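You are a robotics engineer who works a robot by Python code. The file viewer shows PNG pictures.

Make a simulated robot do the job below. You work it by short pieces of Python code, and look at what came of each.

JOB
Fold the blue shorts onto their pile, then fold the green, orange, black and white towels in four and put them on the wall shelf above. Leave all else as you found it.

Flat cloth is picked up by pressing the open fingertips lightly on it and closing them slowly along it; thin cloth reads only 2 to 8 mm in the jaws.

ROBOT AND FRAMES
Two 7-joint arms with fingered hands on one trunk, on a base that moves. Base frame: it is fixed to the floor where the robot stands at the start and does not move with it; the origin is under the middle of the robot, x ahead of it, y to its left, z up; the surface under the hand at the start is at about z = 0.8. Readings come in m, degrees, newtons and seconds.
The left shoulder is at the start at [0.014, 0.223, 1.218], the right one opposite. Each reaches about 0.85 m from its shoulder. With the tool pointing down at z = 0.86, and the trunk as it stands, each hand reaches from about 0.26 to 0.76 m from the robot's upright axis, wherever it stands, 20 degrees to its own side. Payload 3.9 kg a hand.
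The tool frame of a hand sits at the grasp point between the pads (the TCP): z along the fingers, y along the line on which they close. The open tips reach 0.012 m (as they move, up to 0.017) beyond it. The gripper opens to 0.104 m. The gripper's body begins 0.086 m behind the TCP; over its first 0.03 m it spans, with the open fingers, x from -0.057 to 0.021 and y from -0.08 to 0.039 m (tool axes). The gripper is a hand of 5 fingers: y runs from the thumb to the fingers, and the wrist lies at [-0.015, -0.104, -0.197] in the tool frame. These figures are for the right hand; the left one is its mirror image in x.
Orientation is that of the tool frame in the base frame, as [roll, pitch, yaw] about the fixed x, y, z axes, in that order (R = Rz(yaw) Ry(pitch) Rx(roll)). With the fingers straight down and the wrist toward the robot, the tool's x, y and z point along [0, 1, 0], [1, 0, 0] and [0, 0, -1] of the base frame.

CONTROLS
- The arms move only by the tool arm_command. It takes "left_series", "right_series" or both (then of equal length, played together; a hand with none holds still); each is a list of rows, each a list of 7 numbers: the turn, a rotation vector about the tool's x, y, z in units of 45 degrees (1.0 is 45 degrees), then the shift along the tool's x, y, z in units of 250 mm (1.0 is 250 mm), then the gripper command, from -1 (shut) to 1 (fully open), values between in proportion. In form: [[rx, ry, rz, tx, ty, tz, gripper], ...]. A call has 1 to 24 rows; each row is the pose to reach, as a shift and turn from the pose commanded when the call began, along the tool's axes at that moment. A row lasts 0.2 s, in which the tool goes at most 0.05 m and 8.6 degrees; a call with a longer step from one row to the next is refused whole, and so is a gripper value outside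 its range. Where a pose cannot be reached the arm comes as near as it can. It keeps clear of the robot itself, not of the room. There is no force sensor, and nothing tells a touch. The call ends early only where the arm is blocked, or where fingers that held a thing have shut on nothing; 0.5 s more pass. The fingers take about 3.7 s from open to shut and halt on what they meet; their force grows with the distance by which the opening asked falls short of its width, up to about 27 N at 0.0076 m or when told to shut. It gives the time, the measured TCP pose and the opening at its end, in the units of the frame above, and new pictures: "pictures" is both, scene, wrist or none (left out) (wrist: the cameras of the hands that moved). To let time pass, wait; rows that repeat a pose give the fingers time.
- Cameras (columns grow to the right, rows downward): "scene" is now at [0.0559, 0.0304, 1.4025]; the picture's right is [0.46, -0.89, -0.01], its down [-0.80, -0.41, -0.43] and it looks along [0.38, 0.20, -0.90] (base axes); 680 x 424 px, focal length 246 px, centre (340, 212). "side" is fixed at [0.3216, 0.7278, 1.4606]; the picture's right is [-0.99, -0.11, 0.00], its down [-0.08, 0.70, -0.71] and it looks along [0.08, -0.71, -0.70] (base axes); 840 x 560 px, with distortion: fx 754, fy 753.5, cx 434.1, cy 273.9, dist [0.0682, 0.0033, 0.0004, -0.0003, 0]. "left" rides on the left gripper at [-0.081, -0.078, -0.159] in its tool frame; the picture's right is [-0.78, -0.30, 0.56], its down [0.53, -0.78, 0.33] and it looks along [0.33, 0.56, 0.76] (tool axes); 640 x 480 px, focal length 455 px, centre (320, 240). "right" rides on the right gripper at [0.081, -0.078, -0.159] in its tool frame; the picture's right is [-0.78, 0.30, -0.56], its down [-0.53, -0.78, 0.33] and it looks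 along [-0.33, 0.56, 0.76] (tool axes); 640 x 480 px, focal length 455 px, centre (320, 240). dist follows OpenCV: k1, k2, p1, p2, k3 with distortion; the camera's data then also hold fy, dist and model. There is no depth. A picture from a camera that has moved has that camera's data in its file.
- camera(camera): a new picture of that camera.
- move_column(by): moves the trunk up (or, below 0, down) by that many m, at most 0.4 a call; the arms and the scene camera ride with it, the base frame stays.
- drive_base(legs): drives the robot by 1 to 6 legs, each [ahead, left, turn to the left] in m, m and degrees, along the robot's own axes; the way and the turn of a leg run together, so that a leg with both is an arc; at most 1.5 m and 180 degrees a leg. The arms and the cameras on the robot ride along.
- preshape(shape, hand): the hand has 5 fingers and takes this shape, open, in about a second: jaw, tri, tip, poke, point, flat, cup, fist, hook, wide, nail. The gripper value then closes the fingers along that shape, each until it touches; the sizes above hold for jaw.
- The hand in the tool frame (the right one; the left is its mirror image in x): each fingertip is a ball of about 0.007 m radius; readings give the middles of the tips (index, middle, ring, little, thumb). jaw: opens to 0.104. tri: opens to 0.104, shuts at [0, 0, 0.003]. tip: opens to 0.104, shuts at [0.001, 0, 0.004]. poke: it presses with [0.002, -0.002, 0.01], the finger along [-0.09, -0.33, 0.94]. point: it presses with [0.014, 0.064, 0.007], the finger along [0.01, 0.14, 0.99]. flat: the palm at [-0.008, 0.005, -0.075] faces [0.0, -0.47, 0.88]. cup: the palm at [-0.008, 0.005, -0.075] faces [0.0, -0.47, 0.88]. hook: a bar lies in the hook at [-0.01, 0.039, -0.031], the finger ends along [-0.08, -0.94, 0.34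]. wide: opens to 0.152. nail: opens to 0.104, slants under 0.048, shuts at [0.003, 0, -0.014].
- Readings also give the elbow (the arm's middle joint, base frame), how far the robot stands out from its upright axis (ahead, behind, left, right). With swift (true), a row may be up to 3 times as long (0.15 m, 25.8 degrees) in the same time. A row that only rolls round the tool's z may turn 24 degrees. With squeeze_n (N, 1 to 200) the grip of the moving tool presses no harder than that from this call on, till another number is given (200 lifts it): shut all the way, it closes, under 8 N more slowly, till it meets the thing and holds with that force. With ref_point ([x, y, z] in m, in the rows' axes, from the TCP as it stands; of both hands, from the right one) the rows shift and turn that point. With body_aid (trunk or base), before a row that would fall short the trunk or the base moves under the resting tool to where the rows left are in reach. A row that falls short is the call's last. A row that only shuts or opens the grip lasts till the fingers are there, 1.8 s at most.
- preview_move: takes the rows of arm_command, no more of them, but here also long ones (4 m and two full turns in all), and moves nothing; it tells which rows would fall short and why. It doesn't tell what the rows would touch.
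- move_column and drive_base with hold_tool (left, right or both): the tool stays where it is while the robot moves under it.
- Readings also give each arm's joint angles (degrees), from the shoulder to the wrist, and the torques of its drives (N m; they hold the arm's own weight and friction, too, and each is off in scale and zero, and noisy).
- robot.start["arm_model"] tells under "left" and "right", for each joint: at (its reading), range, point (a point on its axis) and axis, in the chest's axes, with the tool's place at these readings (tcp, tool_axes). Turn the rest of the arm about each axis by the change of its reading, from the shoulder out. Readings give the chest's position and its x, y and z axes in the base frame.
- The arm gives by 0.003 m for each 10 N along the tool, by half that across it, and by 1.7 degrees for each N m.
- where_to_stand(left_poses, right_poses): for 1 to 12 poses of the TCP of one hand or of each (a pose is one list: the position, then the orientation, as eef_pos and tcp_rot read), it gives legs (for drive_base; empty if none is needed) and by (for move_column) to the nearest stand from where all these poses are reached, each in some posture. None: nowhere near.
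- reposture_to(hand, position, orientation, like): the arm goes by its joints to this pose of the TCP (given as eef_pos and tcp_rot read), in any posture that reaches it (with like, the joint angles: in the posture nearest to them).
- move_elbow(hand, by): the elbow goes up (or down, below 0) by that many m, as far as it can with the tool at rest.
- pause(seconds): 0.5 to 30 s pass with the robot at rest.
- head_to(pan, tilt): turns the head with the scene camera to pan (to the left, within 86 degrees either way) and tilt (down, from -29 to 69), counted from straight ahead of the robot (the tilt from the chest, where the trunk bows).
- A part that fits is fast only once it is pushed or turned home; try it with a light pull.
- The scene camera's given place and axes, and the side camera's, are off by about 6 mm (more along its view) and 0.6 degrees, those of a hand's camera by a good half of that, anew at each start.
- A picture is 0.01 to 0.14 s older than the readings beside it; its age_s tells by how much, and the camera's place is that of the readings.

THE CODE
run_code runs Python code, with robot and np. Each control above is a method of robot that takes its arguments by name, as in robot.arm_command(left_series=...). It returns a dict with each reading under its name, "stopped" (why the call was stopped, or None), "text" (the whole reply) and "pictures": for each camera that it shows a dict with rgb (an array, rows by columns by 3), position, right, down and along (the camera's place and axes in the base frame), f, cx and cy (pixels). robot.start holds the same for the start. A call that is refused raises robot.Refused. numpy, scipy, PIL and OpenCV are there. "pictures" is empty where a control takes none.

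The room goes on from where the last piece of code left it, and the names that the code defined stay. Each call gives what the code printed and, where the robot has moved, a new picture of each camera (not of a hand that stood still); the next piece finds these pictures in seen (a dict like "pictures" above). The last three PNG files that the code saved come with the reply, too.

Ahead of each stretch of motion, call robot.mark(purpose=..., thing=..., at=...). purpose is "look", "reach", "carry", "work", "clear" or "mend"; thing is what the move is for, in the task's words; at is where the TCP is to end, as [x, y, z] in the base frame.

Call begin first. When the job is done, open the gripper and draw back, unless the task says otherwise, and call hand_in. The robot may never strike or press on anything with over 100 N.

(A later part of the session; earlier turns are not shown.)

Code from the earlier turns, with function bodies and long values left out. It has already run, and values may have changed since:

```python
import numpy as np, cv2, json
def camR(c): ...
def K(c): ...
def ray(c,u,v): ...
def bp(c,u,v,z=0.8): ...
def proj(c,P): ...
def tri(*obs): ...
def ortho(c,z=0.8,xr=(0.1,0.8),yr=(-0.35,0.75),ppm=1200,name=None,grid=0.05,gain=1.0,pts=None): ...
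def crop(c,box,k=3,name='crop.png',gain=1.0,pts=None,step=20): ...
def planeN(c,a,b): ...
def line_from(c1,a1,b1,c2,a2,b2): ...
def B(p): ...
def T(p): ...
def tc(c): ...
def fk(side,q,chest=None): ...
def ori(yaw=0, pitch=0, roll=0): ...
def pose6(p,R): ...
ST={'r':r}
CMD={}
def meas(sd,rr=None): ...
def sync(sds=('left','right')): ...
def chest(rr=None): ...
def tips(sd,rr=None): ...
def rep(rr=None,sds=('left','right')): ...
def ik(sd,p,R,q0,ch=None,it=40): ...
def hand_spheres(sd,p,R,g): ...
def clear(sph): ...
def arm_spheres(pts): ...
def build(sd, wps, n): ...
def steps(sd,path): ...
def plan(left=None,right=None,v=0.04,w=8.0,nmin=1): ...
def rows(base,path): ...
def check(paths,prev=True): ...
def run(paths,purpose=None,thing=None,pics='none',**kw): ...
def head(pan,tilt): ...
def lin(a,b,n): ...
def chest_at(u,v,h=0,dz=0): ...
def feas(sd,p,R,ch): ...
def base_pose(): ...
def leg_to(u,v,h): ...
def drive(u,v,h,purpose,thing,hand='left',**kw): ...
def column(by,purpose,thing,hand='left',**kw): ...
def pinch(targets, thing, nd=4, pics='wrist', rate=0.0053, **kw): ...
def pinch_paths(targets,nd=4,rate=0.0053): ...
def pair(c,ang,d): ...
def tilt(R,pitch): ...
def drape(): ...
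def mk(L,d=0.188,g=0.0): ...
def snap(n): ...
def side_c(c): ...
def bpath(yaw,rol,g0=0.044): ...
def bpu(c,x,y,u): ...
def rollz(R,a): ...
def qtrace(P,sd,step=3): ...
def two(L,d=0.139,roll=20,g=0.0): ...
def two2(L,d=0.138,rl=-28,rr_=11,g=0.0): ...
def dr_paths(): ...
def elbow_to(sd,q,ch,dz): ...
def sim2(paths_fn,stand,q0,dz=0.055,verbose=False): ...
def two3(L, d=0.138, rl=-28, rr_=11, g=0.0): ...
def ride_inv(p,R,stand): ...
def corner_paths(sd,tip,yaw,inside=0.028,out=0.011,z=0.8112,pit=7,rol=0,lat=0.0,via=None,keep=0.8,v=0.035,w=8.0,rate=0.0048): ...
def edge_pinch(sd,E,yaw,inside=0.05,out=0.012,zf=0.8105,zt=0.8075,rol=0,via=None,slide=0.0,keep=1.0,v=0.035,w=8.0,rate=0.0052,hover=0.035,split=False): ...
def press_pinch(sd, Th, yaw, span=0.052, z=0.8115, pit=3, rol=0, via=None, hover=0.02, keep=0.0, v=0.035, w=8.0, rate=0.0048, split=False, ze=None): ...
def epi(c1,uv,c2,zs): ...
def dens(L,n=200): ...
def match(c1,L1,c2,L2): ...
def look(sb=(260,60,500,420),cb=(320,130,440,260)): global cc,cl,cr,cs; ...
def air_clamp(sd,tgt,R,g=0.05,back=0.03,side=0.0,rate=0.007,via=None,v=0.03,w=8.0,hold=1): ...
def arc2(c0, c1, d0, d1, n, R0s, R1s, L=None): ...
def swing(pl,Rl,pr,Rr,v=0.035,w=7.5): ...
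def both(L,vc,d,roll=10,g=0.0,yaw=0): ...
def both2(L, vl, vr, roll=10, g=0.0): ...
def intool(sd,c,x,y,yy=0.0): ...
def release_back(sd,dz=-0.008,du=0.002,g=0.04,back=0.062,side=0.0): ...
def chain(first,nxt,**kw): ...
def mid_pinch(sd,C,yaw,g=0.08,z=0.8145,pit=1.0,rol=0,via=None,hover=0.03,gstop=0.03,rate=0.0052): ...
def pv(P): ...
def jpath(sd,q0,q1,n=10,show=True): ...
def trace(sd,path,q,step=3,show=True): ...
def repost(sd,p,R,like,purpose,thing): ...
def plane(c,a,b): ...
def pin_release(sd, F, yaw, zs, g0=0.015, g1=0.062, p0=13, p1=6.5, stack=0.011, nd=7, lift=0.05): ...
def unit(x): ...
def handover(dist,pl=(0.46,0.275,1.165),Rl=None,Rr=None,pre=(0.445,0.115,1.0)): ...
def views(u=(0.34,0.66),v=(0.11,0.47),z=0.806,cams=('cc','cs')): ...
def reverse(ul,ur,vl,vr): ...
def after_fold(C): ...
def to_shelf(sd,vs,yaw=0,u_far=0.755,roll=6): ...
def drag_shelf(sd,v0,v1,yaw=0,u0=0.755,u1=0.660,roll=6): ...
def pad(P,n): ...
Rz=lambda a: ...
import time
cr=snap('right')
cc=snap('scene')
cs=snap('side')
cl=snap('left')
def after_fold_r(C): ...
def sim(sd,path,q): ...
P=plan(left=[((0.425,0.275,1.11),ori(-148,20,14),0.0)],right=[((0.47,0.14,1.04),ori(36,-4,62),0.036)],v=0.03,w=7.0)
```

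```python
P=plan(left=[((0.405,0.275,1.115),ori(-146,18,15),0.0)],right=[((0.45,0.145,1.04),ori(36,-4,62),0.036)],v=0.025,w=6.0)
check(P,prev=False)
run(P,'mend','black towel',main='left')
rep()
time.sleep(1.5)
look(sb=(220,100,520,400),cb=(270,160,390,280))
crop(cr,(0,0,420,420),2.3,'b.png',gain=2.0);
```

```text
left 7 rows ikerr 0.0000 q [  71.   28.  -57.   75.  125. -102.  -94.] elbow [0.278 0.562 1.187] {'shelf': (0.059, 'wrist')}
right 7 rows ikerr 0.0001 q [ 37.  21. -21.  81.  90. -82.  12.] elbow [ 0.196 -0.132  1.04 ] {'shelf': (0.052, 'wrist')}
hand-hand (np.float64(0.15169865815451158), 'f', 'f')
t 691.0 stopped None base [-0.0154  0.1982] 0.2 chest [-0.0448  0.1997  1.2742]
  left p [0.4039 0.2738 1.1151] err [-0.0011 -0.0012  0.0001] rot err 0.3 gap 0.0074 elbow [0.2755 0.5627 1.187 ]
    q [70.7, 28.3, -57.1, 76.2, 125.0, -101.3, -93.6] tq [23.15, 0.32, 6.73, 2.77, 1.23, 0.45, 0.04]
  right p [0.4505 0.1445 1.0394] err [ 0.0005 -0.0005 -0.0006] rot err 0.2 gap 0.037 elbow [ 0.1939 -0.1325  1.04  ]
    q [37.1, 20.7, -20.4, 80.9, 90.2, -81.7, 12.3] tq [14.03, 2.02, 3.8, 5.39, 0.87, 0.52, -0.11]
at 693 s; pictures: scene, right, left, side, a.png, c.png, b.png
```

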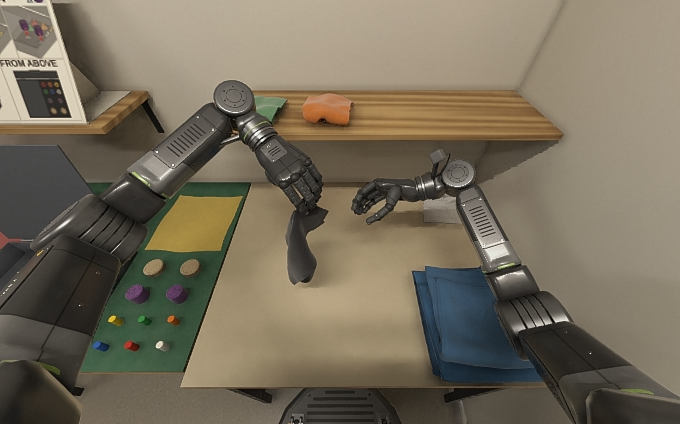

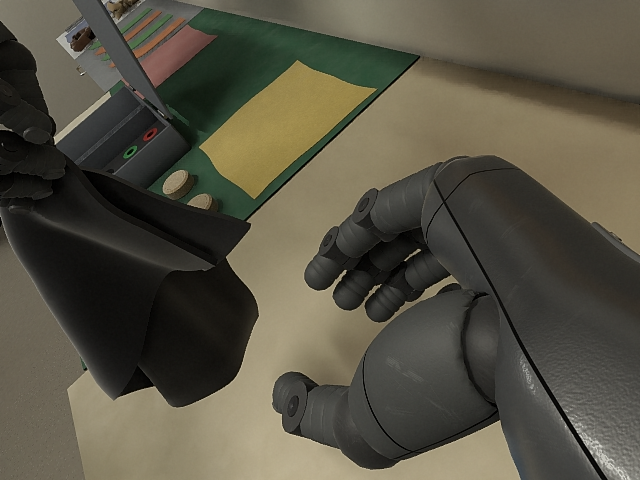

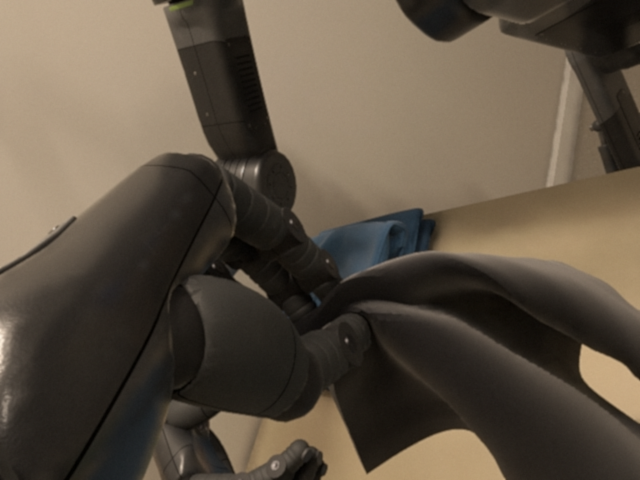

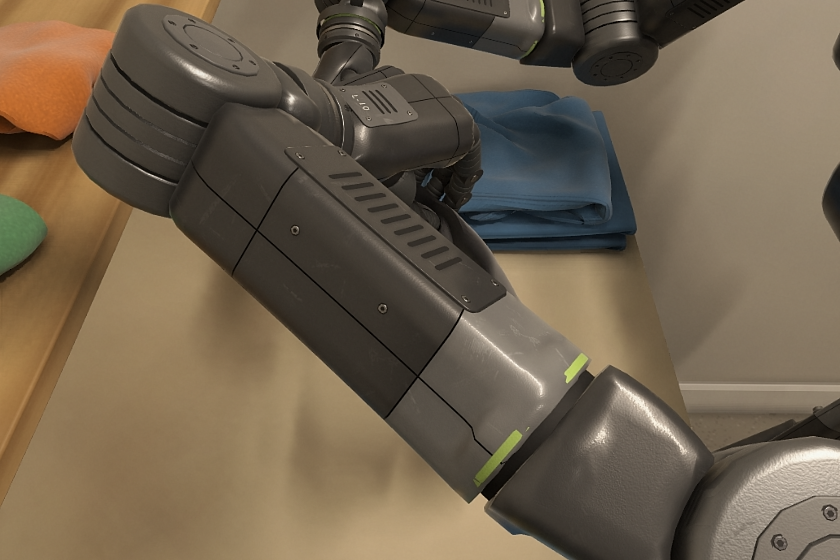

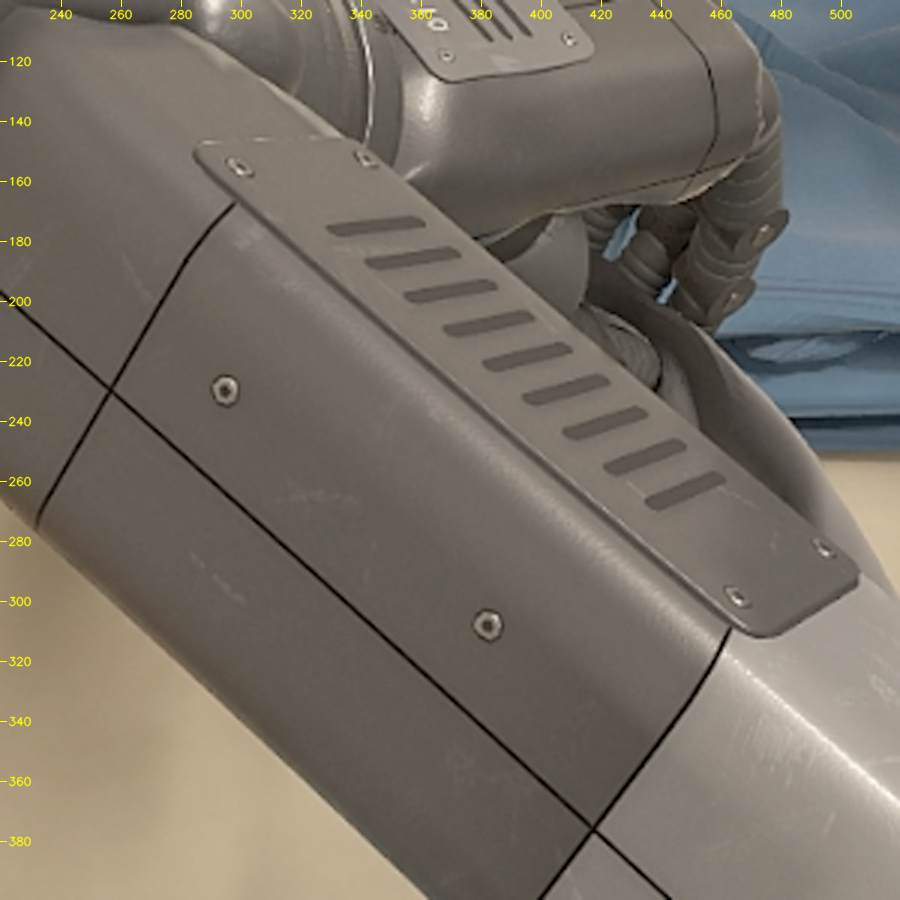

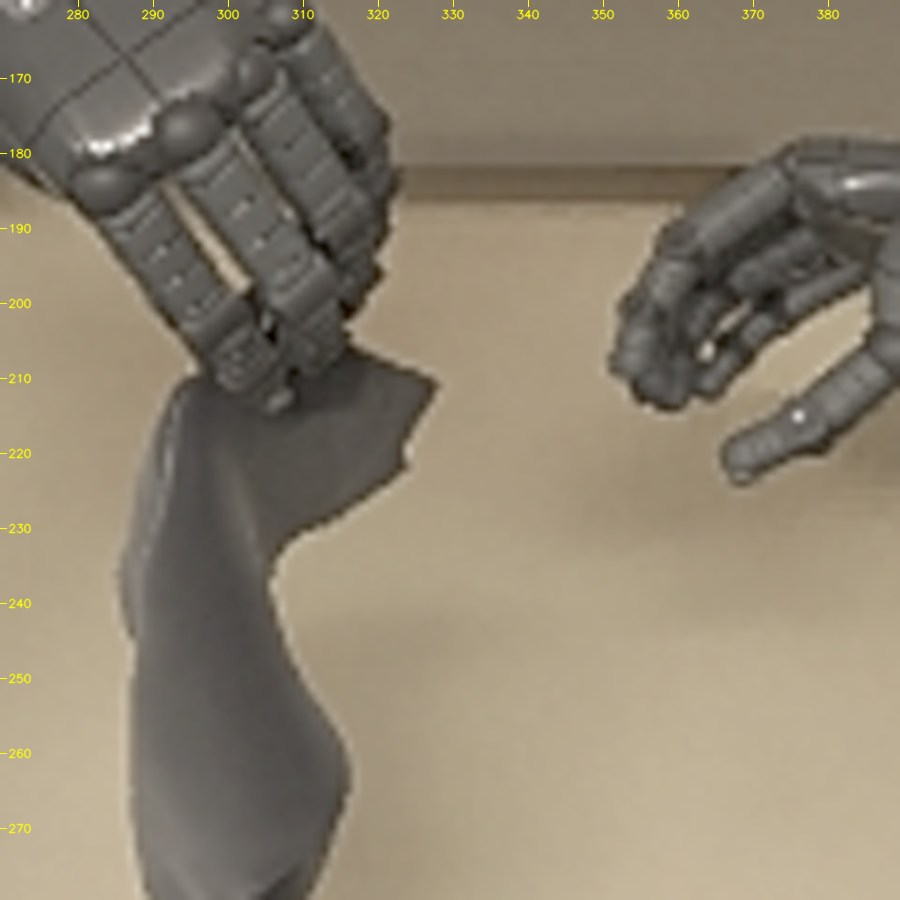

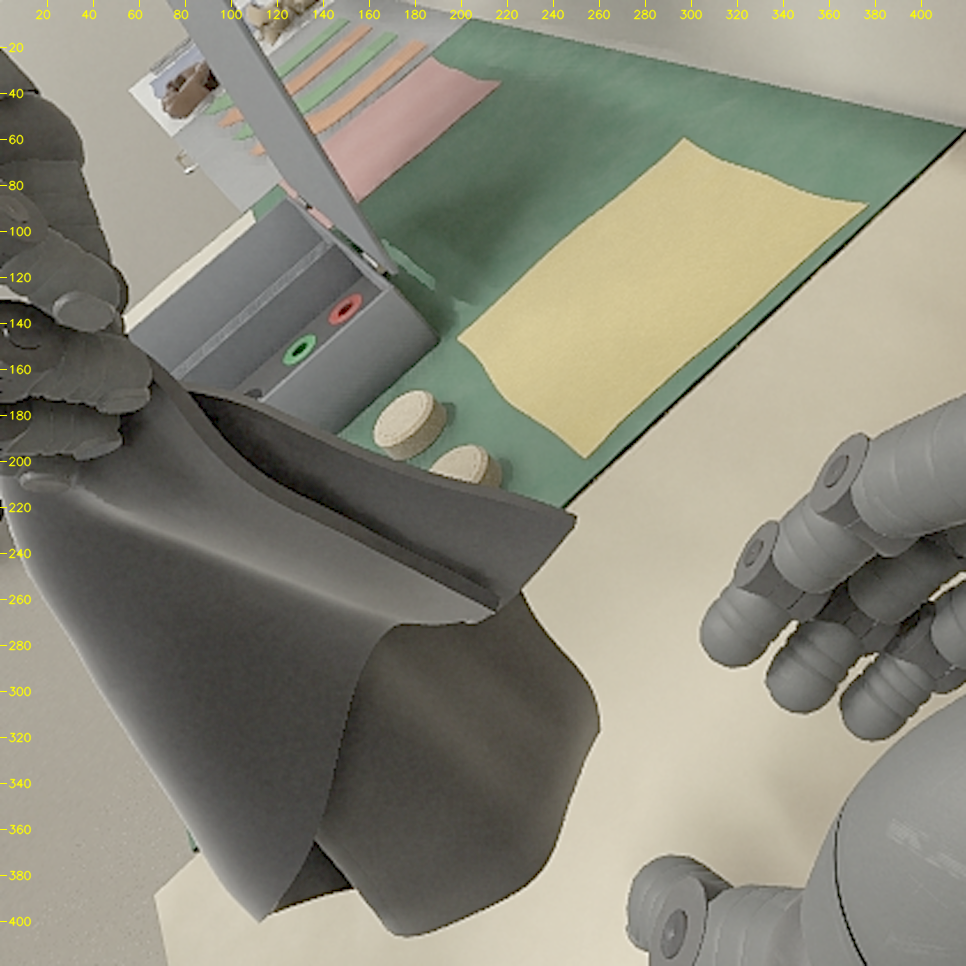

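```python
A1,e=tri((cr,215,263),(cc,324,221));print('A1',A1,e)
A4,e=tri((cr,250,223),(cc,328,210.5),(cl,367,473));print('A4',A4,e)
print(tri((cr,250,223),(cl,367,473)))
E4=match(cr,[(210,211),(160,196),(110,178)],cl,[(367,473),(352,435),(336,392)])
E4b=match(cl,[(400,452),(430,435),(455,428),(475,432)],cr,[(250,223),(238,241),(226,257),(215,272)])
E1=match(cr,[(200,270),(175,271),(160,290)],cc,[(324,221),(317,226),(309,231),(305.5,236)])
p,R=meas('right');print([ (R.T@(x-p)).round(3) for x in [A1,A4]+list(E4)+list(E4b)+list(E1)])
```

```text
A1 [0.4327 0.2374 1.0292] [0.0017, 0.0017]
A4 [0.4622 0.2304 1.0358] [0.0006, 0.0008, 0.0007]
(array([0.4621, 0.2314, 1.0357]), [0.0002, 0.0002])
(210, 211) (array([0.4506, 0.2399, 1.0539]), [0.0, 0.0])
(160, 196) (array([0.4372, 0.2505, 1.0748]), [0.0, 0.0])
(110, 178) (array([0.427 , 0.2643, 1.0938]), [0.0015, 0.0015])
(400, 452) (array([0.4469, 0.2406, 1.0247]), [0.0, 0.0])
(430, 435) (array([0.4338, 0.2499, 1.0149]), [0.0001, 0.0001])
(455, 428) (array([0.4263, 0.2585, 1.0067]), [0.0, 0.0])
(475, 432) (array([0.4253, 0.2666, 1.0004]), [0.0, 0.0])
(200, 270) (array([0.4162, 0.2822, 0.9983]), [0.0001, 0.0001])
(175, 271) (array([0.4056, 0.2792, 1.0137]), [0.0, 0.0])
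(160, 290) (array([0.3942, 0.2771, 1.017 ]), [0.0051, 0.0051])
[array([0.034, 0.041, 0.079]), array([0.03 , 0.06 , 0.055]), array([0.052, 0.055, 0.06 ]), array([0.078, 0.049, 0.065]), array([0.103, 0.047, 0.071]), array([0.028, 0.054, 0.076]), array([0.026, 0.05 , 0.094]), array([0.024, 0.049, 0.108]), array([0.022, 0.054, 0.117]), array([0.029, 0.056, 0.134]), array([0.043, 0.044, 0.13 ]), array([0.048, 0.034, 0.133])]
at 693 s; pictures: none, as the robot has not moved
```

```python
p,R=meas('right');tgt=p+R@np.array([0.043,0.056,0.0695]);print(tgt)
Rr=ori(42,-6,62)
PA=air_clamp('right',tgt,Rr,g=0.036,back=0.04,side=0.0)
check({'right':PA},prev=False)
run({'right':PA},'mend','black towel',squeeze_n=12)
rep()
look(sb=None,cb=(270,160,390,280))
crop(cr,(100,120,460,460),2.8,'b.png',gain=2.0);
crop(cl,(260,280,520,480),3.5,'a.png',gain=2.0);
```

```text
[0.4483 0.2436 1.0408]
right 11 rows ikerr 0.0000 q [ 44.  10. -28.  73.  86. -80.  14.] elbow [ 0.23  -0.07   1.051] {'shelf': (0.005, 'wrist')}
t 696.9 stopped None base [-0.0154  0.1982] 0.2 chest [-0.0446  0.2003  1.2754]
  left p [0.404  0.2738 1.115 ] err [-0.001  -0.0012  0.    ] rot err 0.3 gap 0.0074 elbow [0.2755 0.5627 1.188 ]
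    q [70.6, 28.2, -57.2, 76.2, 124.9, -101.3, -93.6] tq [23.57, 0.6, 6.75, 2.4, 1.3, 0.37, 0.05]
  right p [0.4488 0.2437 1.04  ] err [ 0.0005  0.0001 -0.0008] rot err 0.4 gap 0.008 elbow [ 0.2279 -0.0741  1.053 ]
    q [43.4, 10.5, -29.2, 73.6, 86.7, -79.1, 13.7] tq [14.75, -0.6, 3.74, 5.54, 0.88, 0.41, -0.09]
at 697 s; pictures: scene, right, side, c.png, b.png, a.png
```

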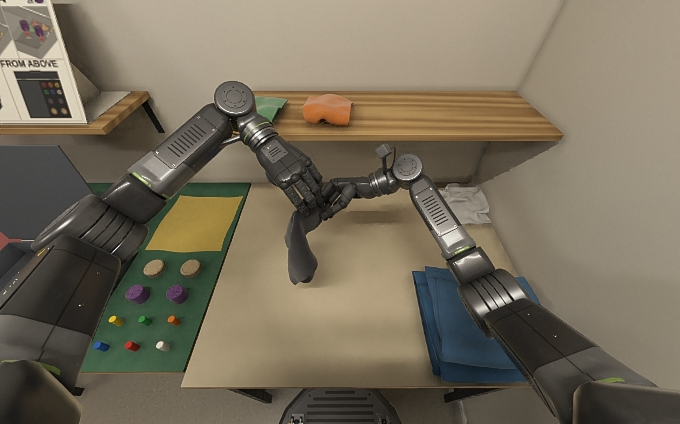

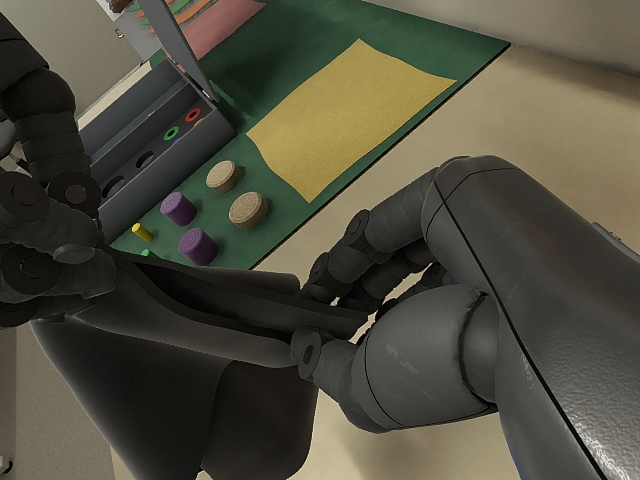

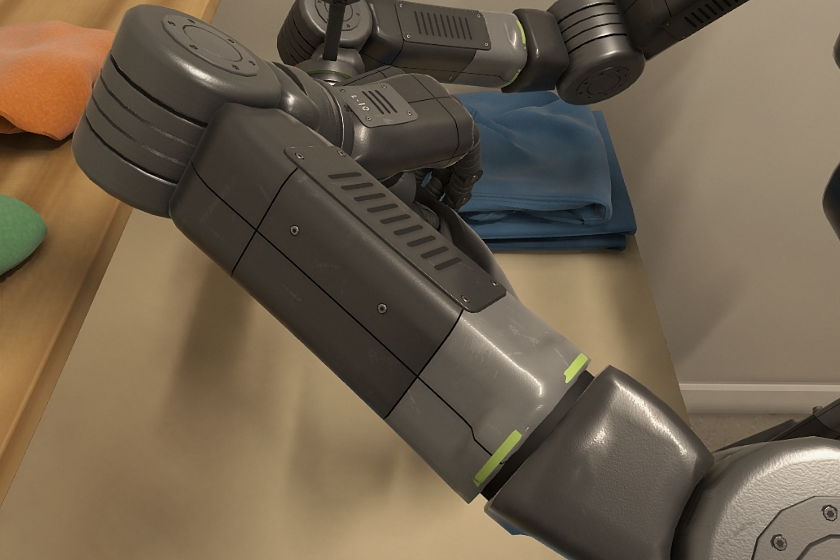

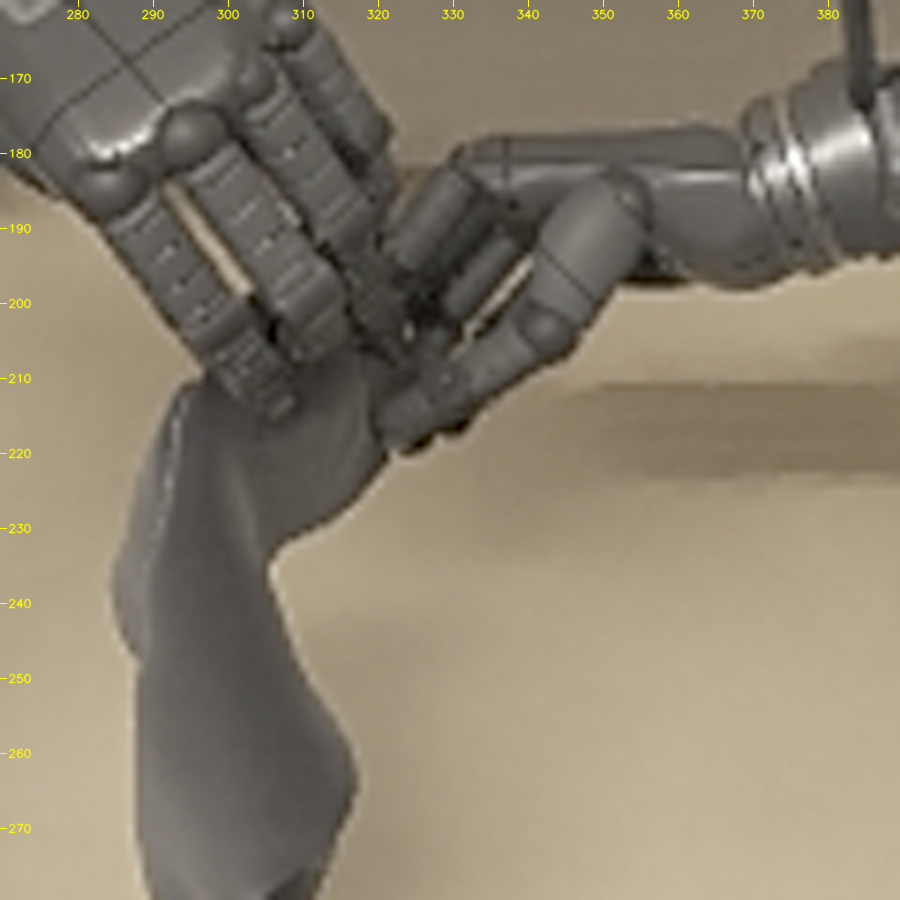

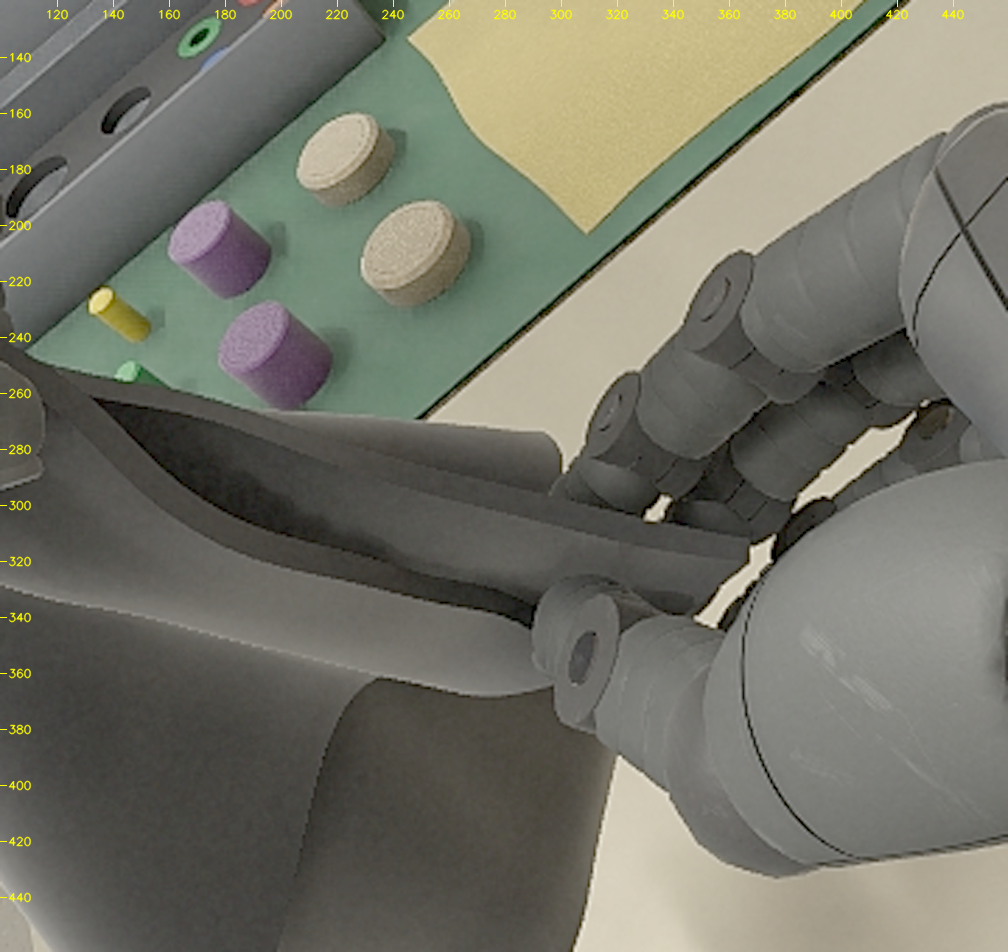

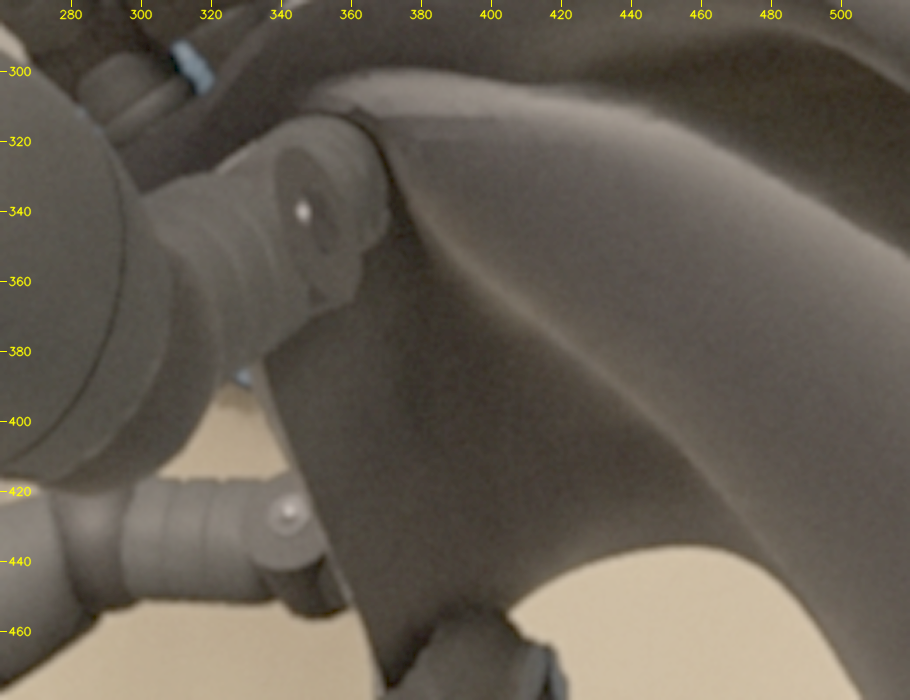

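```python
p,R,_=CMD['left']
a=lin((p,R,0.006),(p+[-0.004,0.012,0.012],R,0.036),5)
P0={'left':a,'right':lin(CMD['right'],(CMD['right'][0]+[-0.006,-0.004,0.0],CMD['right'][1],0.0),5)}
P=chain(P0,lambda:plan(left=[((0.41,0.345,1.14),ori(-115,6,8),0.04),((0.42,0.41,1.11),ori(-60,4,-14),0.042),((0.44,0.42,1.03),ori(-15,0,-58),0.042)],
   right=[((0.44,0.22,1.07),ori(46,0,45),0.0),((0.445,0.205,1.13),ori(62,6,0),0.0),((0.455,0.215,1.165),ori(88,12,-50),0.0)],v=0.035))
check(P);qtrace(P,'left');print();qtrace(P,'right');print(sim('right',P['right'],np.array(ST['r']['right_joint angles'])))
```

```text
left 29 rows ikerr 0.0003 q [ 43.  66. -56.  93. 134. -41.  -5.] elbow [0.103 0.716 1.176] {'shelf': (0.061, 'wrist'), 'cam': (0.07, 'wrist')}
right 29 rows ikerr 0.0003 q [ 55.  27. -50. 123.  38. -64. -24.] elbow [ 0.246 -0.158  1.115] {'shelf': (0.031, 'wrist')}
hand-hand (np.float64(0.09360306693711562), 'f', 'cam')
preview: every row is in reach
left fingertips at the last pose, as now bent (base frame): [[0.398, 0.459, 1.033], [0.397, 0.469, 1.02], [0.394, 0.481, 1.008], [0.399, 0.499, 1.0], [0.381, 0.464, 1.035]]
right fingertips at the last pose, as now bent (base frame): [[0.425, 0.278, 1.16], [0.437, 0.274, 1.172], [0.446, 0.269, 1.186], [0.446, 0.267, 1.206], [0.428, 0.26, 1.162]]
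    [71, 28, -57, 76, 125, -102, -94]
    [71, 30, -57, 77, 126, -102, -93]
    [71, 34, -56, 81, 125, -99, -87]
    [72, 41, -56, 89, 120, -93, -75]
    [72, 48, -56, 94, 116, -86, -60]
    [70, 55, -57, 96, 115, -79, -43]
    [69, 60, -59, 99, 110, -71, -23]
    [61, 63, -58, 96, 118, -62, -14]
    [53, 66, -57, 95, 126, -52, -9]
    [45, 66, -57, 94, 133, -43, -6]
    [43, 66, -56, 93, 134, -41, -5]

    [44, 11, -29, 74, 87, -79, 14]
    [43, 11, -29, 75, 87, -79, 14]
    [44, 13, -30, 78, 85, -80, 14]
    [47, 15, -32, 84, 82, -82, 12]
    [51, 17, -35, 91, 77, -83, 9]
    [56, 18, -38, 98, 70, -85, 5]
    [60, 20, -43, 105, 63, -85, -1]
    [59, 22, -45, 113, 55, -80, -8]
    [58, 25, -47, 119, 47, -73, -16]
    [56, 26, -49, 123, 40, -66, -22]
    [55, 27, -50, 123, 38, -64, -24]
(array([ 55.,  27., -50., 123.,  38., -64., -24.]), array([ 0.246, -0.158,  1.115]), 'vmin', np.float64(-0.158), 'margin', 21)
at 698 s; pictures: scene, side
```

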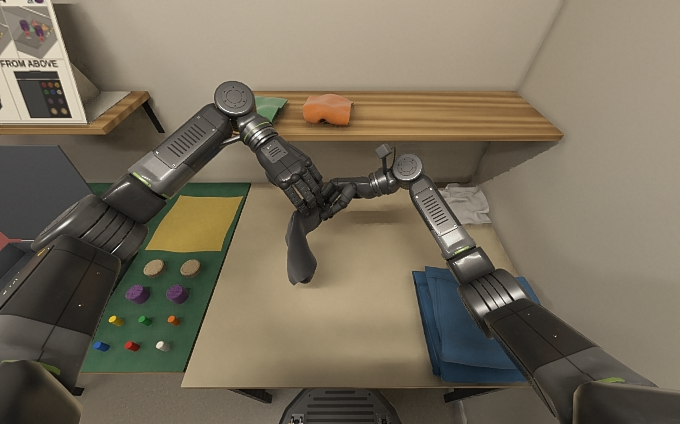

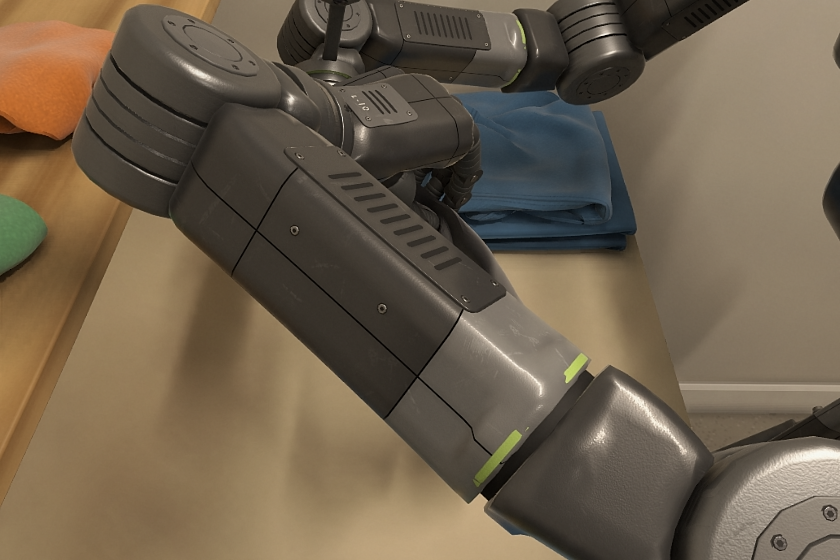

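```python
P=chain(P0,lambda:plan(left=[((0.41,0.345,1.14),ori(-115,6,8),0.04),((0.42,0.405,1.10),ori(-60,4,-16),0.042),((0.44,0.40,1.01),ori(-18,0,-62),0.04)],
   right=[((0.44,0.22,1.07),ori(46,0,45),0.0),((0.445,0.205,1.13),ori(62,6,0),0.0),((0.455,0.215,1.165),ori(88,12,-50),0.0)],v=0.035))
run(P,'mend','black towel',main='right')
rep()
time.sleep(1.5)
look(sb=(220,60,520,400),cb=(250,150,390,290))
crop(cl,(260,60,640,440),2.5,'b.png',gain=2.0);
```

```text
t 706.0 stopped None base [-0.0154  0.1982] 0.2 chest [-0.0459  0.2012  1.2744]
  left p [0.4391 0.3983 1.0105] err [-0.0009 -0.0017  0.0005] rot err 0.2 gap 0.041 elbow [0.1168 0.7032 1.157 ]
    q [42.8, 61.6, -58.1, 89.2, 139.1, -43.3, -11.0] tq [16.93, 9.75, 7.35, 3.07, 0.82, 0.41, 0.04]
  right p [0.4557 0.2146 1.1639] err [ 0.0007 -0.0004 -0.0011] rot err 0.1 gap 0.0069 elbow [ 0.2456 -0.1638  1.12  ]
    q [56.0, 28.0, -50.7, 123.4, 39.0, -63.3, -22.7] tq [12.96, -0.02, 6.02, 2.54, -0.58, 0.97, 0.02]
at 708 s; pictures: scene, right, left, side, a.png, c.png, b.png
```

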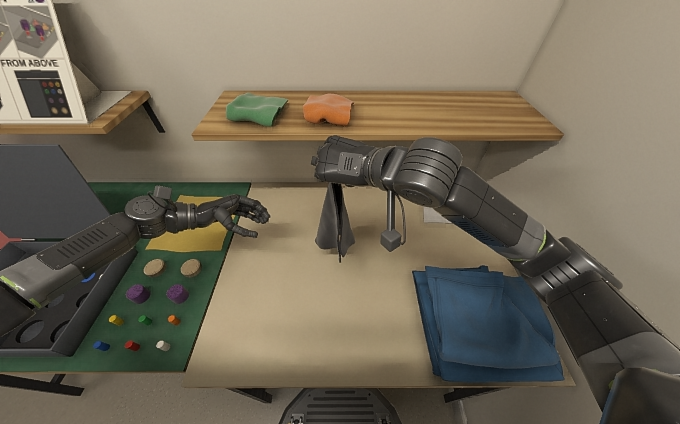

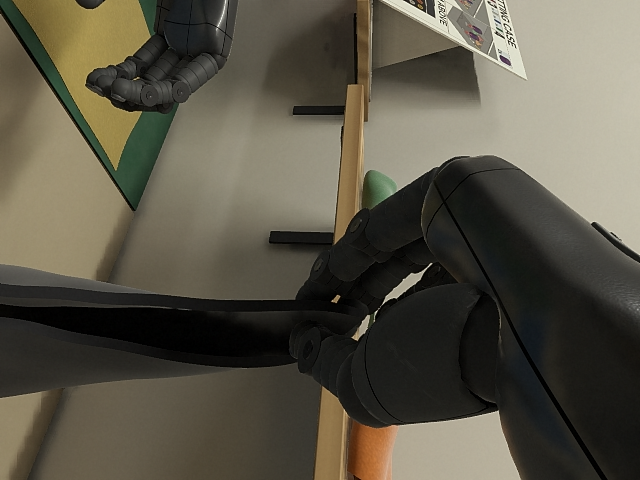

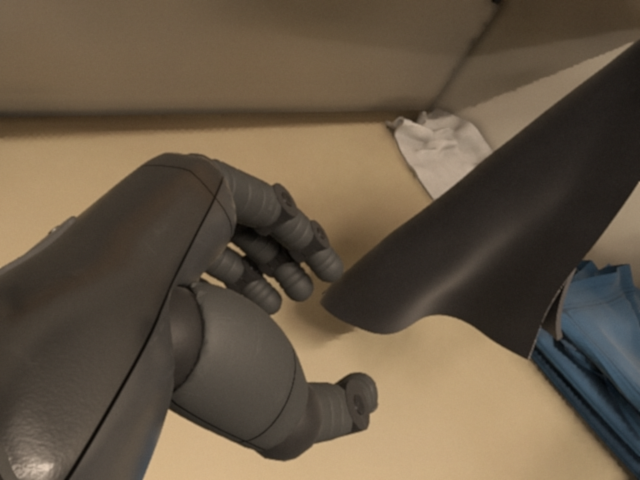

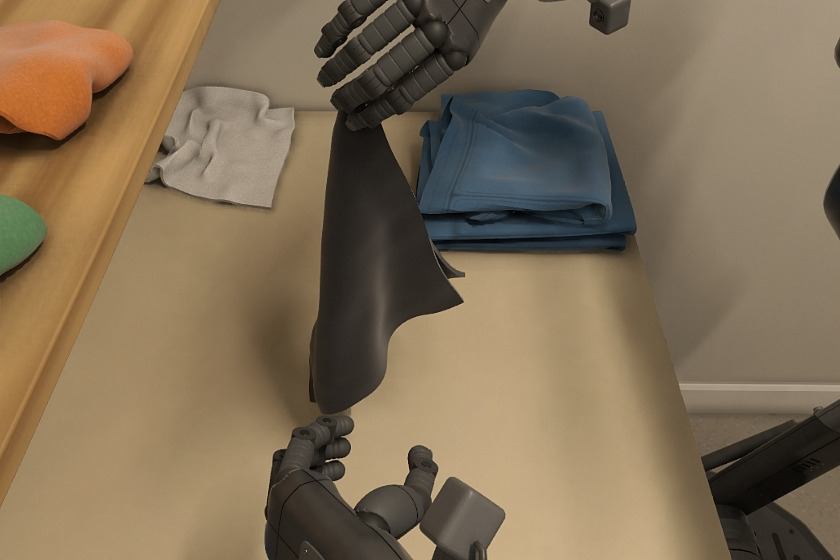

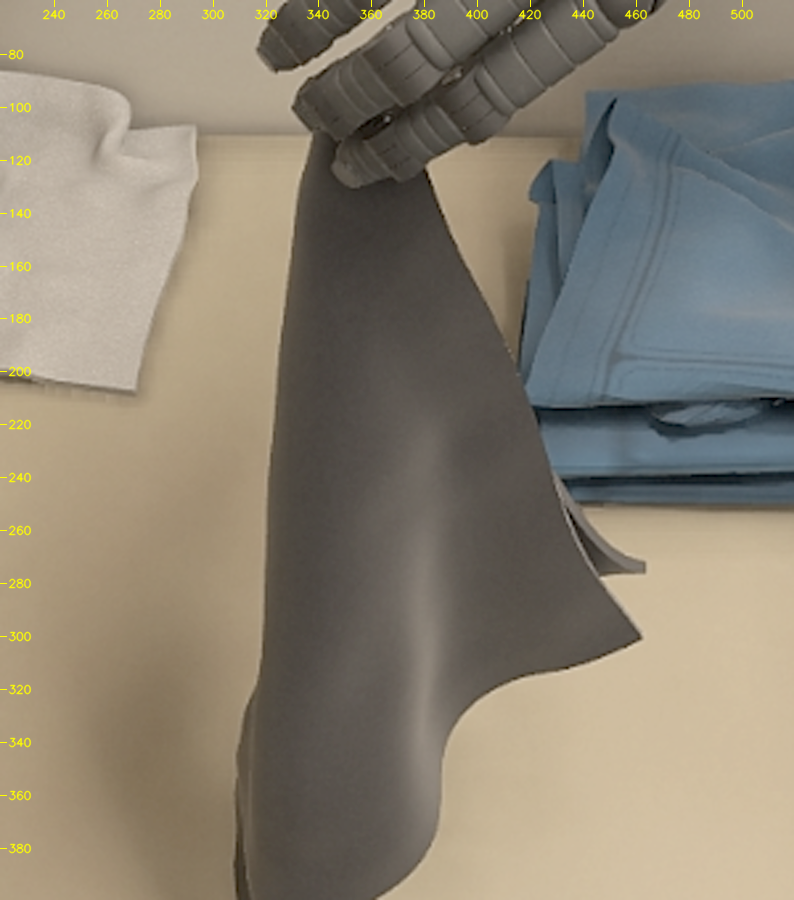

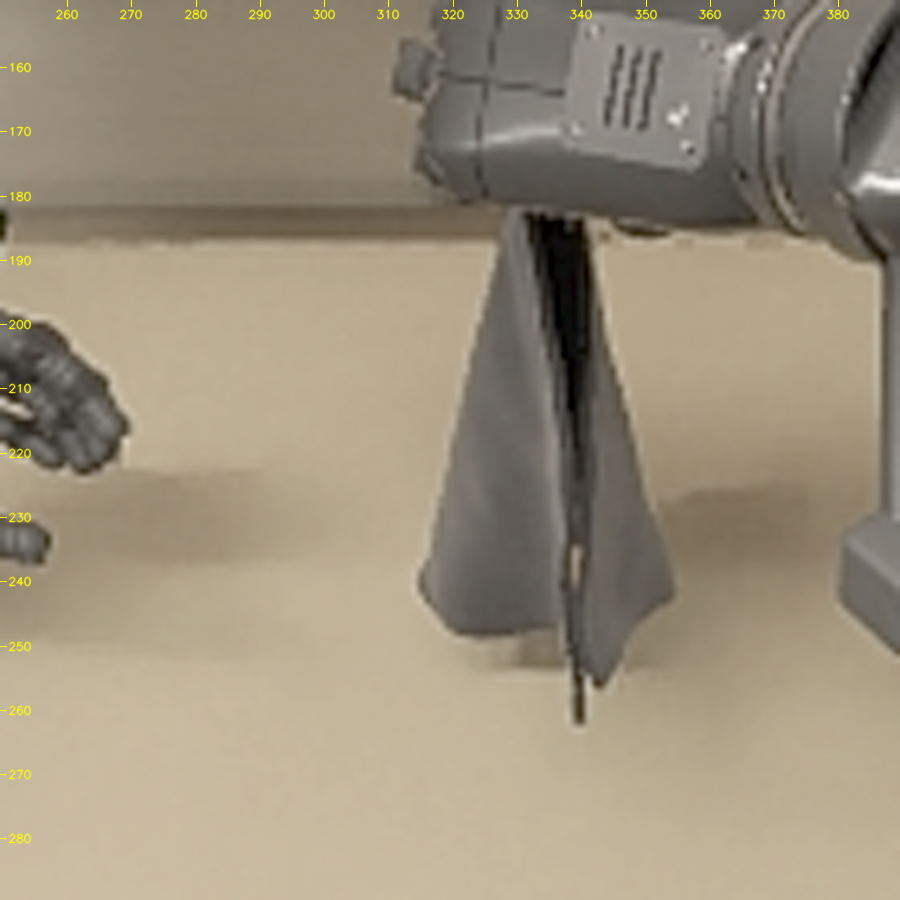

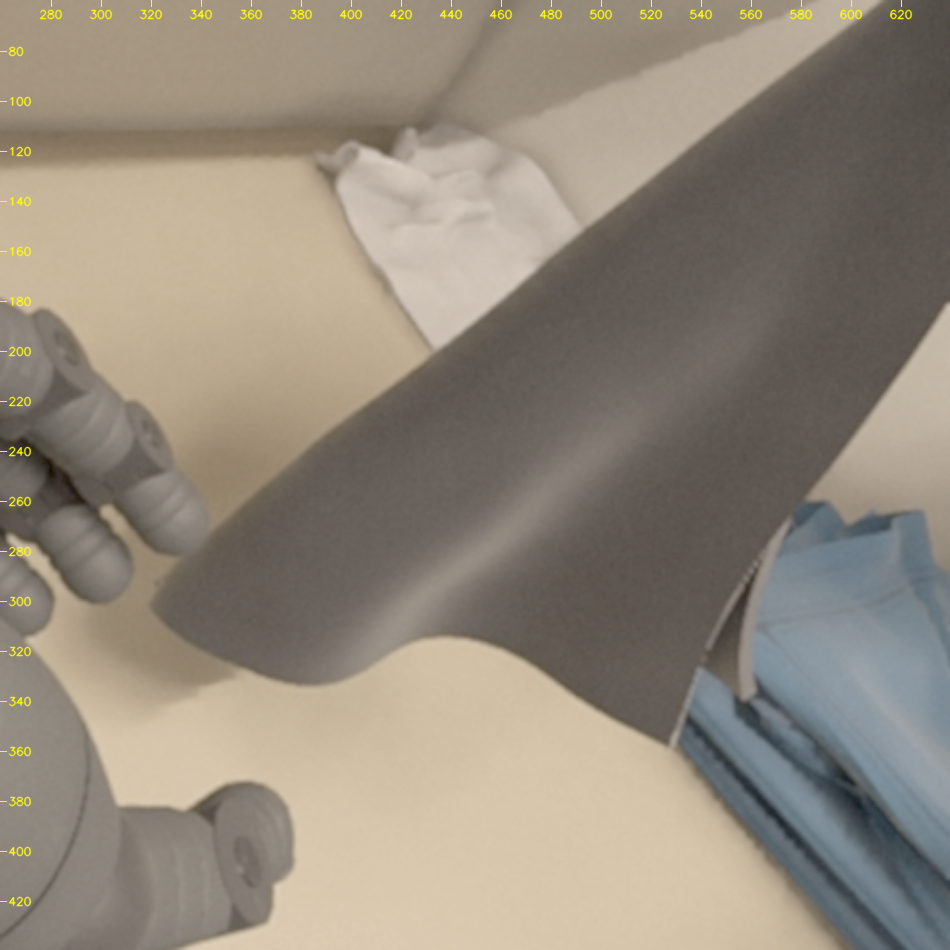

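```python
print(tri((cs,462,300),(cl,528,357),(cc,339.5,262)),tri((cs,463,274),(cl,560,339),(cc,343,256)))
P=plan(right=[((0.455,0.185,1.15),ori(8,10,-5),0.0)],left=[((0.425,0.36,1.0),ori(5,0,-62),0.04)],v=0.03,w=7.0)
check(P);qtrace(P,'left');print();qtrace(P,'right')
```

```text
(array([0.3722, 0.2023, 0.9475]), [0.0018, 0.0013, 0.0008]) (array([0.3715, 0.1945, 0.9738]), [0.002, 0.0025, 0.0006])
left 15 rows ikerr 0.0003 q [ 62.  69. -95. 113. 126.   4.  15.] elbow [0.111 0.723 1.211] {}
right 15 rows ikerr 0.0003 q [  56.    4.  -43.  113.   12. -115.   39.] elbow [ 0.274 -0.034  1.106] {}
hand-hand (np.float64(0.17233402683567187), 'cam', 'cam')
preview: every row is in reach
left fingertips at the last pose, as now bent (base frame): [[0.407, 0.405, 1.004], [0.407, 0.413, 0.989], [0.404, 0.424, 0.976], [0.403, 0.442, 0.968], [0.352, 0.398, 0.998]]
right fingertips at the last pose, as now bent (base frame): [[0.442, 0.245, 1.147], [0.443, 0.228, 1.149], [0.444, 0.21, 1.151], [0.447, 0.197, 1.166], [0.426, 0.237, 1.147]]
    [42, 62, -58, 90, 139, -42, -10]
    [41, 64, -59, 95, 138, -35, -8]
    [40, 66, -62, 100, 136, -25, -3]
    [42, 68, -68, 106, 131, -14, 4]
    [52, 69, -82, 111, 125, -2, 13]
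    [62, 69, -95, 113, 126, 4, 15]

    [56, 27, -50, 124, 36, -66, -19]
    [54, 22, -49, 124, 28, -76, -5]
    [54, 16, -48, 123, 20, -89, 10]
    [54, 10, -46, 120, 14, -102, 23]
    [55, 5, -43, 115, 11, -111, 33]
    [56, 4, -43, 113, 12, -115, 39]
at 708 s; pictures: scene, side
```

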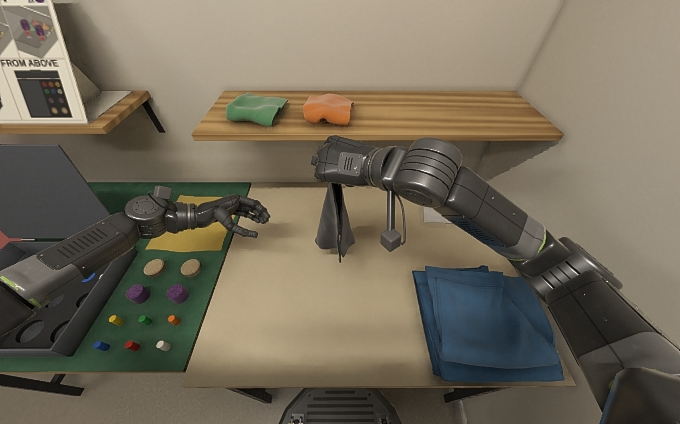

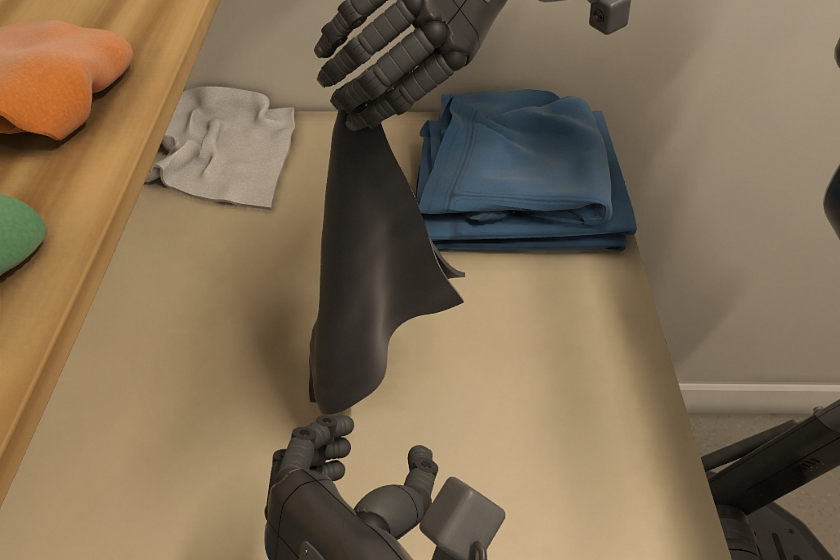

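```python
P=plan(right=[((0.46,0.185,1.15),ori(10,26,-5),0.0)],left=[((0.43,0.36,1.0),ori(0,0,-62),0.04)],v=0.03,w=7.0)
q0=np.array(ST['r']['left_joint angles']);sv=ST['r']
q=elbow_to('left',q0,chest(),-0.14);print(q.round(0),fk('left',q,chest())[2][3].round(3))
ST['r']=dict(sv);ST['r']['left_joint angles']=q
check(P,prev=False);qtrace(P,'left',5);qtrace(P,'right',5)
ST['r']=sv
```

```text
[ 19.  30.   0.  89.  92. -78.   7.] [0.102 0.589 1.013]
left 14 rows ikerr 0.0003 q [  5.  25.   2. 108.  74. -61.  26.] elbow [0.039 0.564 0.982] {}
right 14 rows ikerr 0.0002 q [  44.    4.  -42.  122.   -6. -102.   32.] elbow [ 0.232 -0.033  1.05 ] {}
hand-hand (np.float64(0.17314024522147992), 'cam', 'cam')
    [18, 30, 0, 89, 91, -77, 8]
    [13, 29, 2, 97, 86, -70, 14]
    [7, 27, 2, 105, 78, -63, 22]
    [5, 25, 2, 108, 74, -61, 26]
    [55, 27, -50, 124, 36, -65, -19]
    [48, 19, -47, 126, 16, -79, 4]
    [45, 8, -44, 124, 0, -96, 25]
    [44, 4, -42, 122, -6, -102, 32]
at 708 s; pictures: none, as the robot has not moved
```

```python
robot.mark(purpose='mend',thing='black towel',at=[float(x) for x in B(P['left'][-1][0]).round(4)])
ST['r']=robot.move_elbow(hand='left',by=-0.13)
check(P,prev=False)
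run(P,'mend','black towel',main='left')
rep()
time.sleep(1.5)
look(sb=(220,60,520,420),cb=(260,150,400,290))
crop(cl,(260,100,640,480),2.5,'b.png',gain=2.0);
```

```text
left 14 rows ikerr 0.0003 q [  5.  32.  -4. 108.  77. -54.  28.] elbow [0.038 0.596 1.   ] {}
right 14 rows ikerr 0.0002 q [  44.    4.  -42.  122.   -6. -102.   32.] elbow [ 0.231 -0.033  1.05 ] {}
hand-hand (np.float64(0.17314024522147992), 'cam', 'cam')
t 712.7 stopped None base [-0.0154  0.1982] 0.2 chest [-0.0465  0.2011  1.2748]
  left p [0.429  0.358  1.0003] err [-0.001  -0.002   0.0003] rot err 0.2 gap 0.041 elbow [0.0384 0.5926 0.998 ]
    q [5.3, 31.4, -3.3, 108.5, 76.2, -54.8, 28.5] tq [12.34, 7.96, 4.22, 7.21, 0.8, 1.11, -0.01]
  right p [0.4606 0.1841 1.1489] err [ 0.0006 -0.0009 -0.0011] rot err 0.1 gap 0.0069 elbow [ 0.2548 -0.0763  1.086 ]
    q [51.9, 11.9, -50.2, 122.5, 1.9, -102.4, 44.2] tq [12.77, -1.79, 4.51, 2.78, -1.01, 0.66, -0.01]
at 713 s; pictures: scene, right, left, side, a.png, c.png, b.png
```

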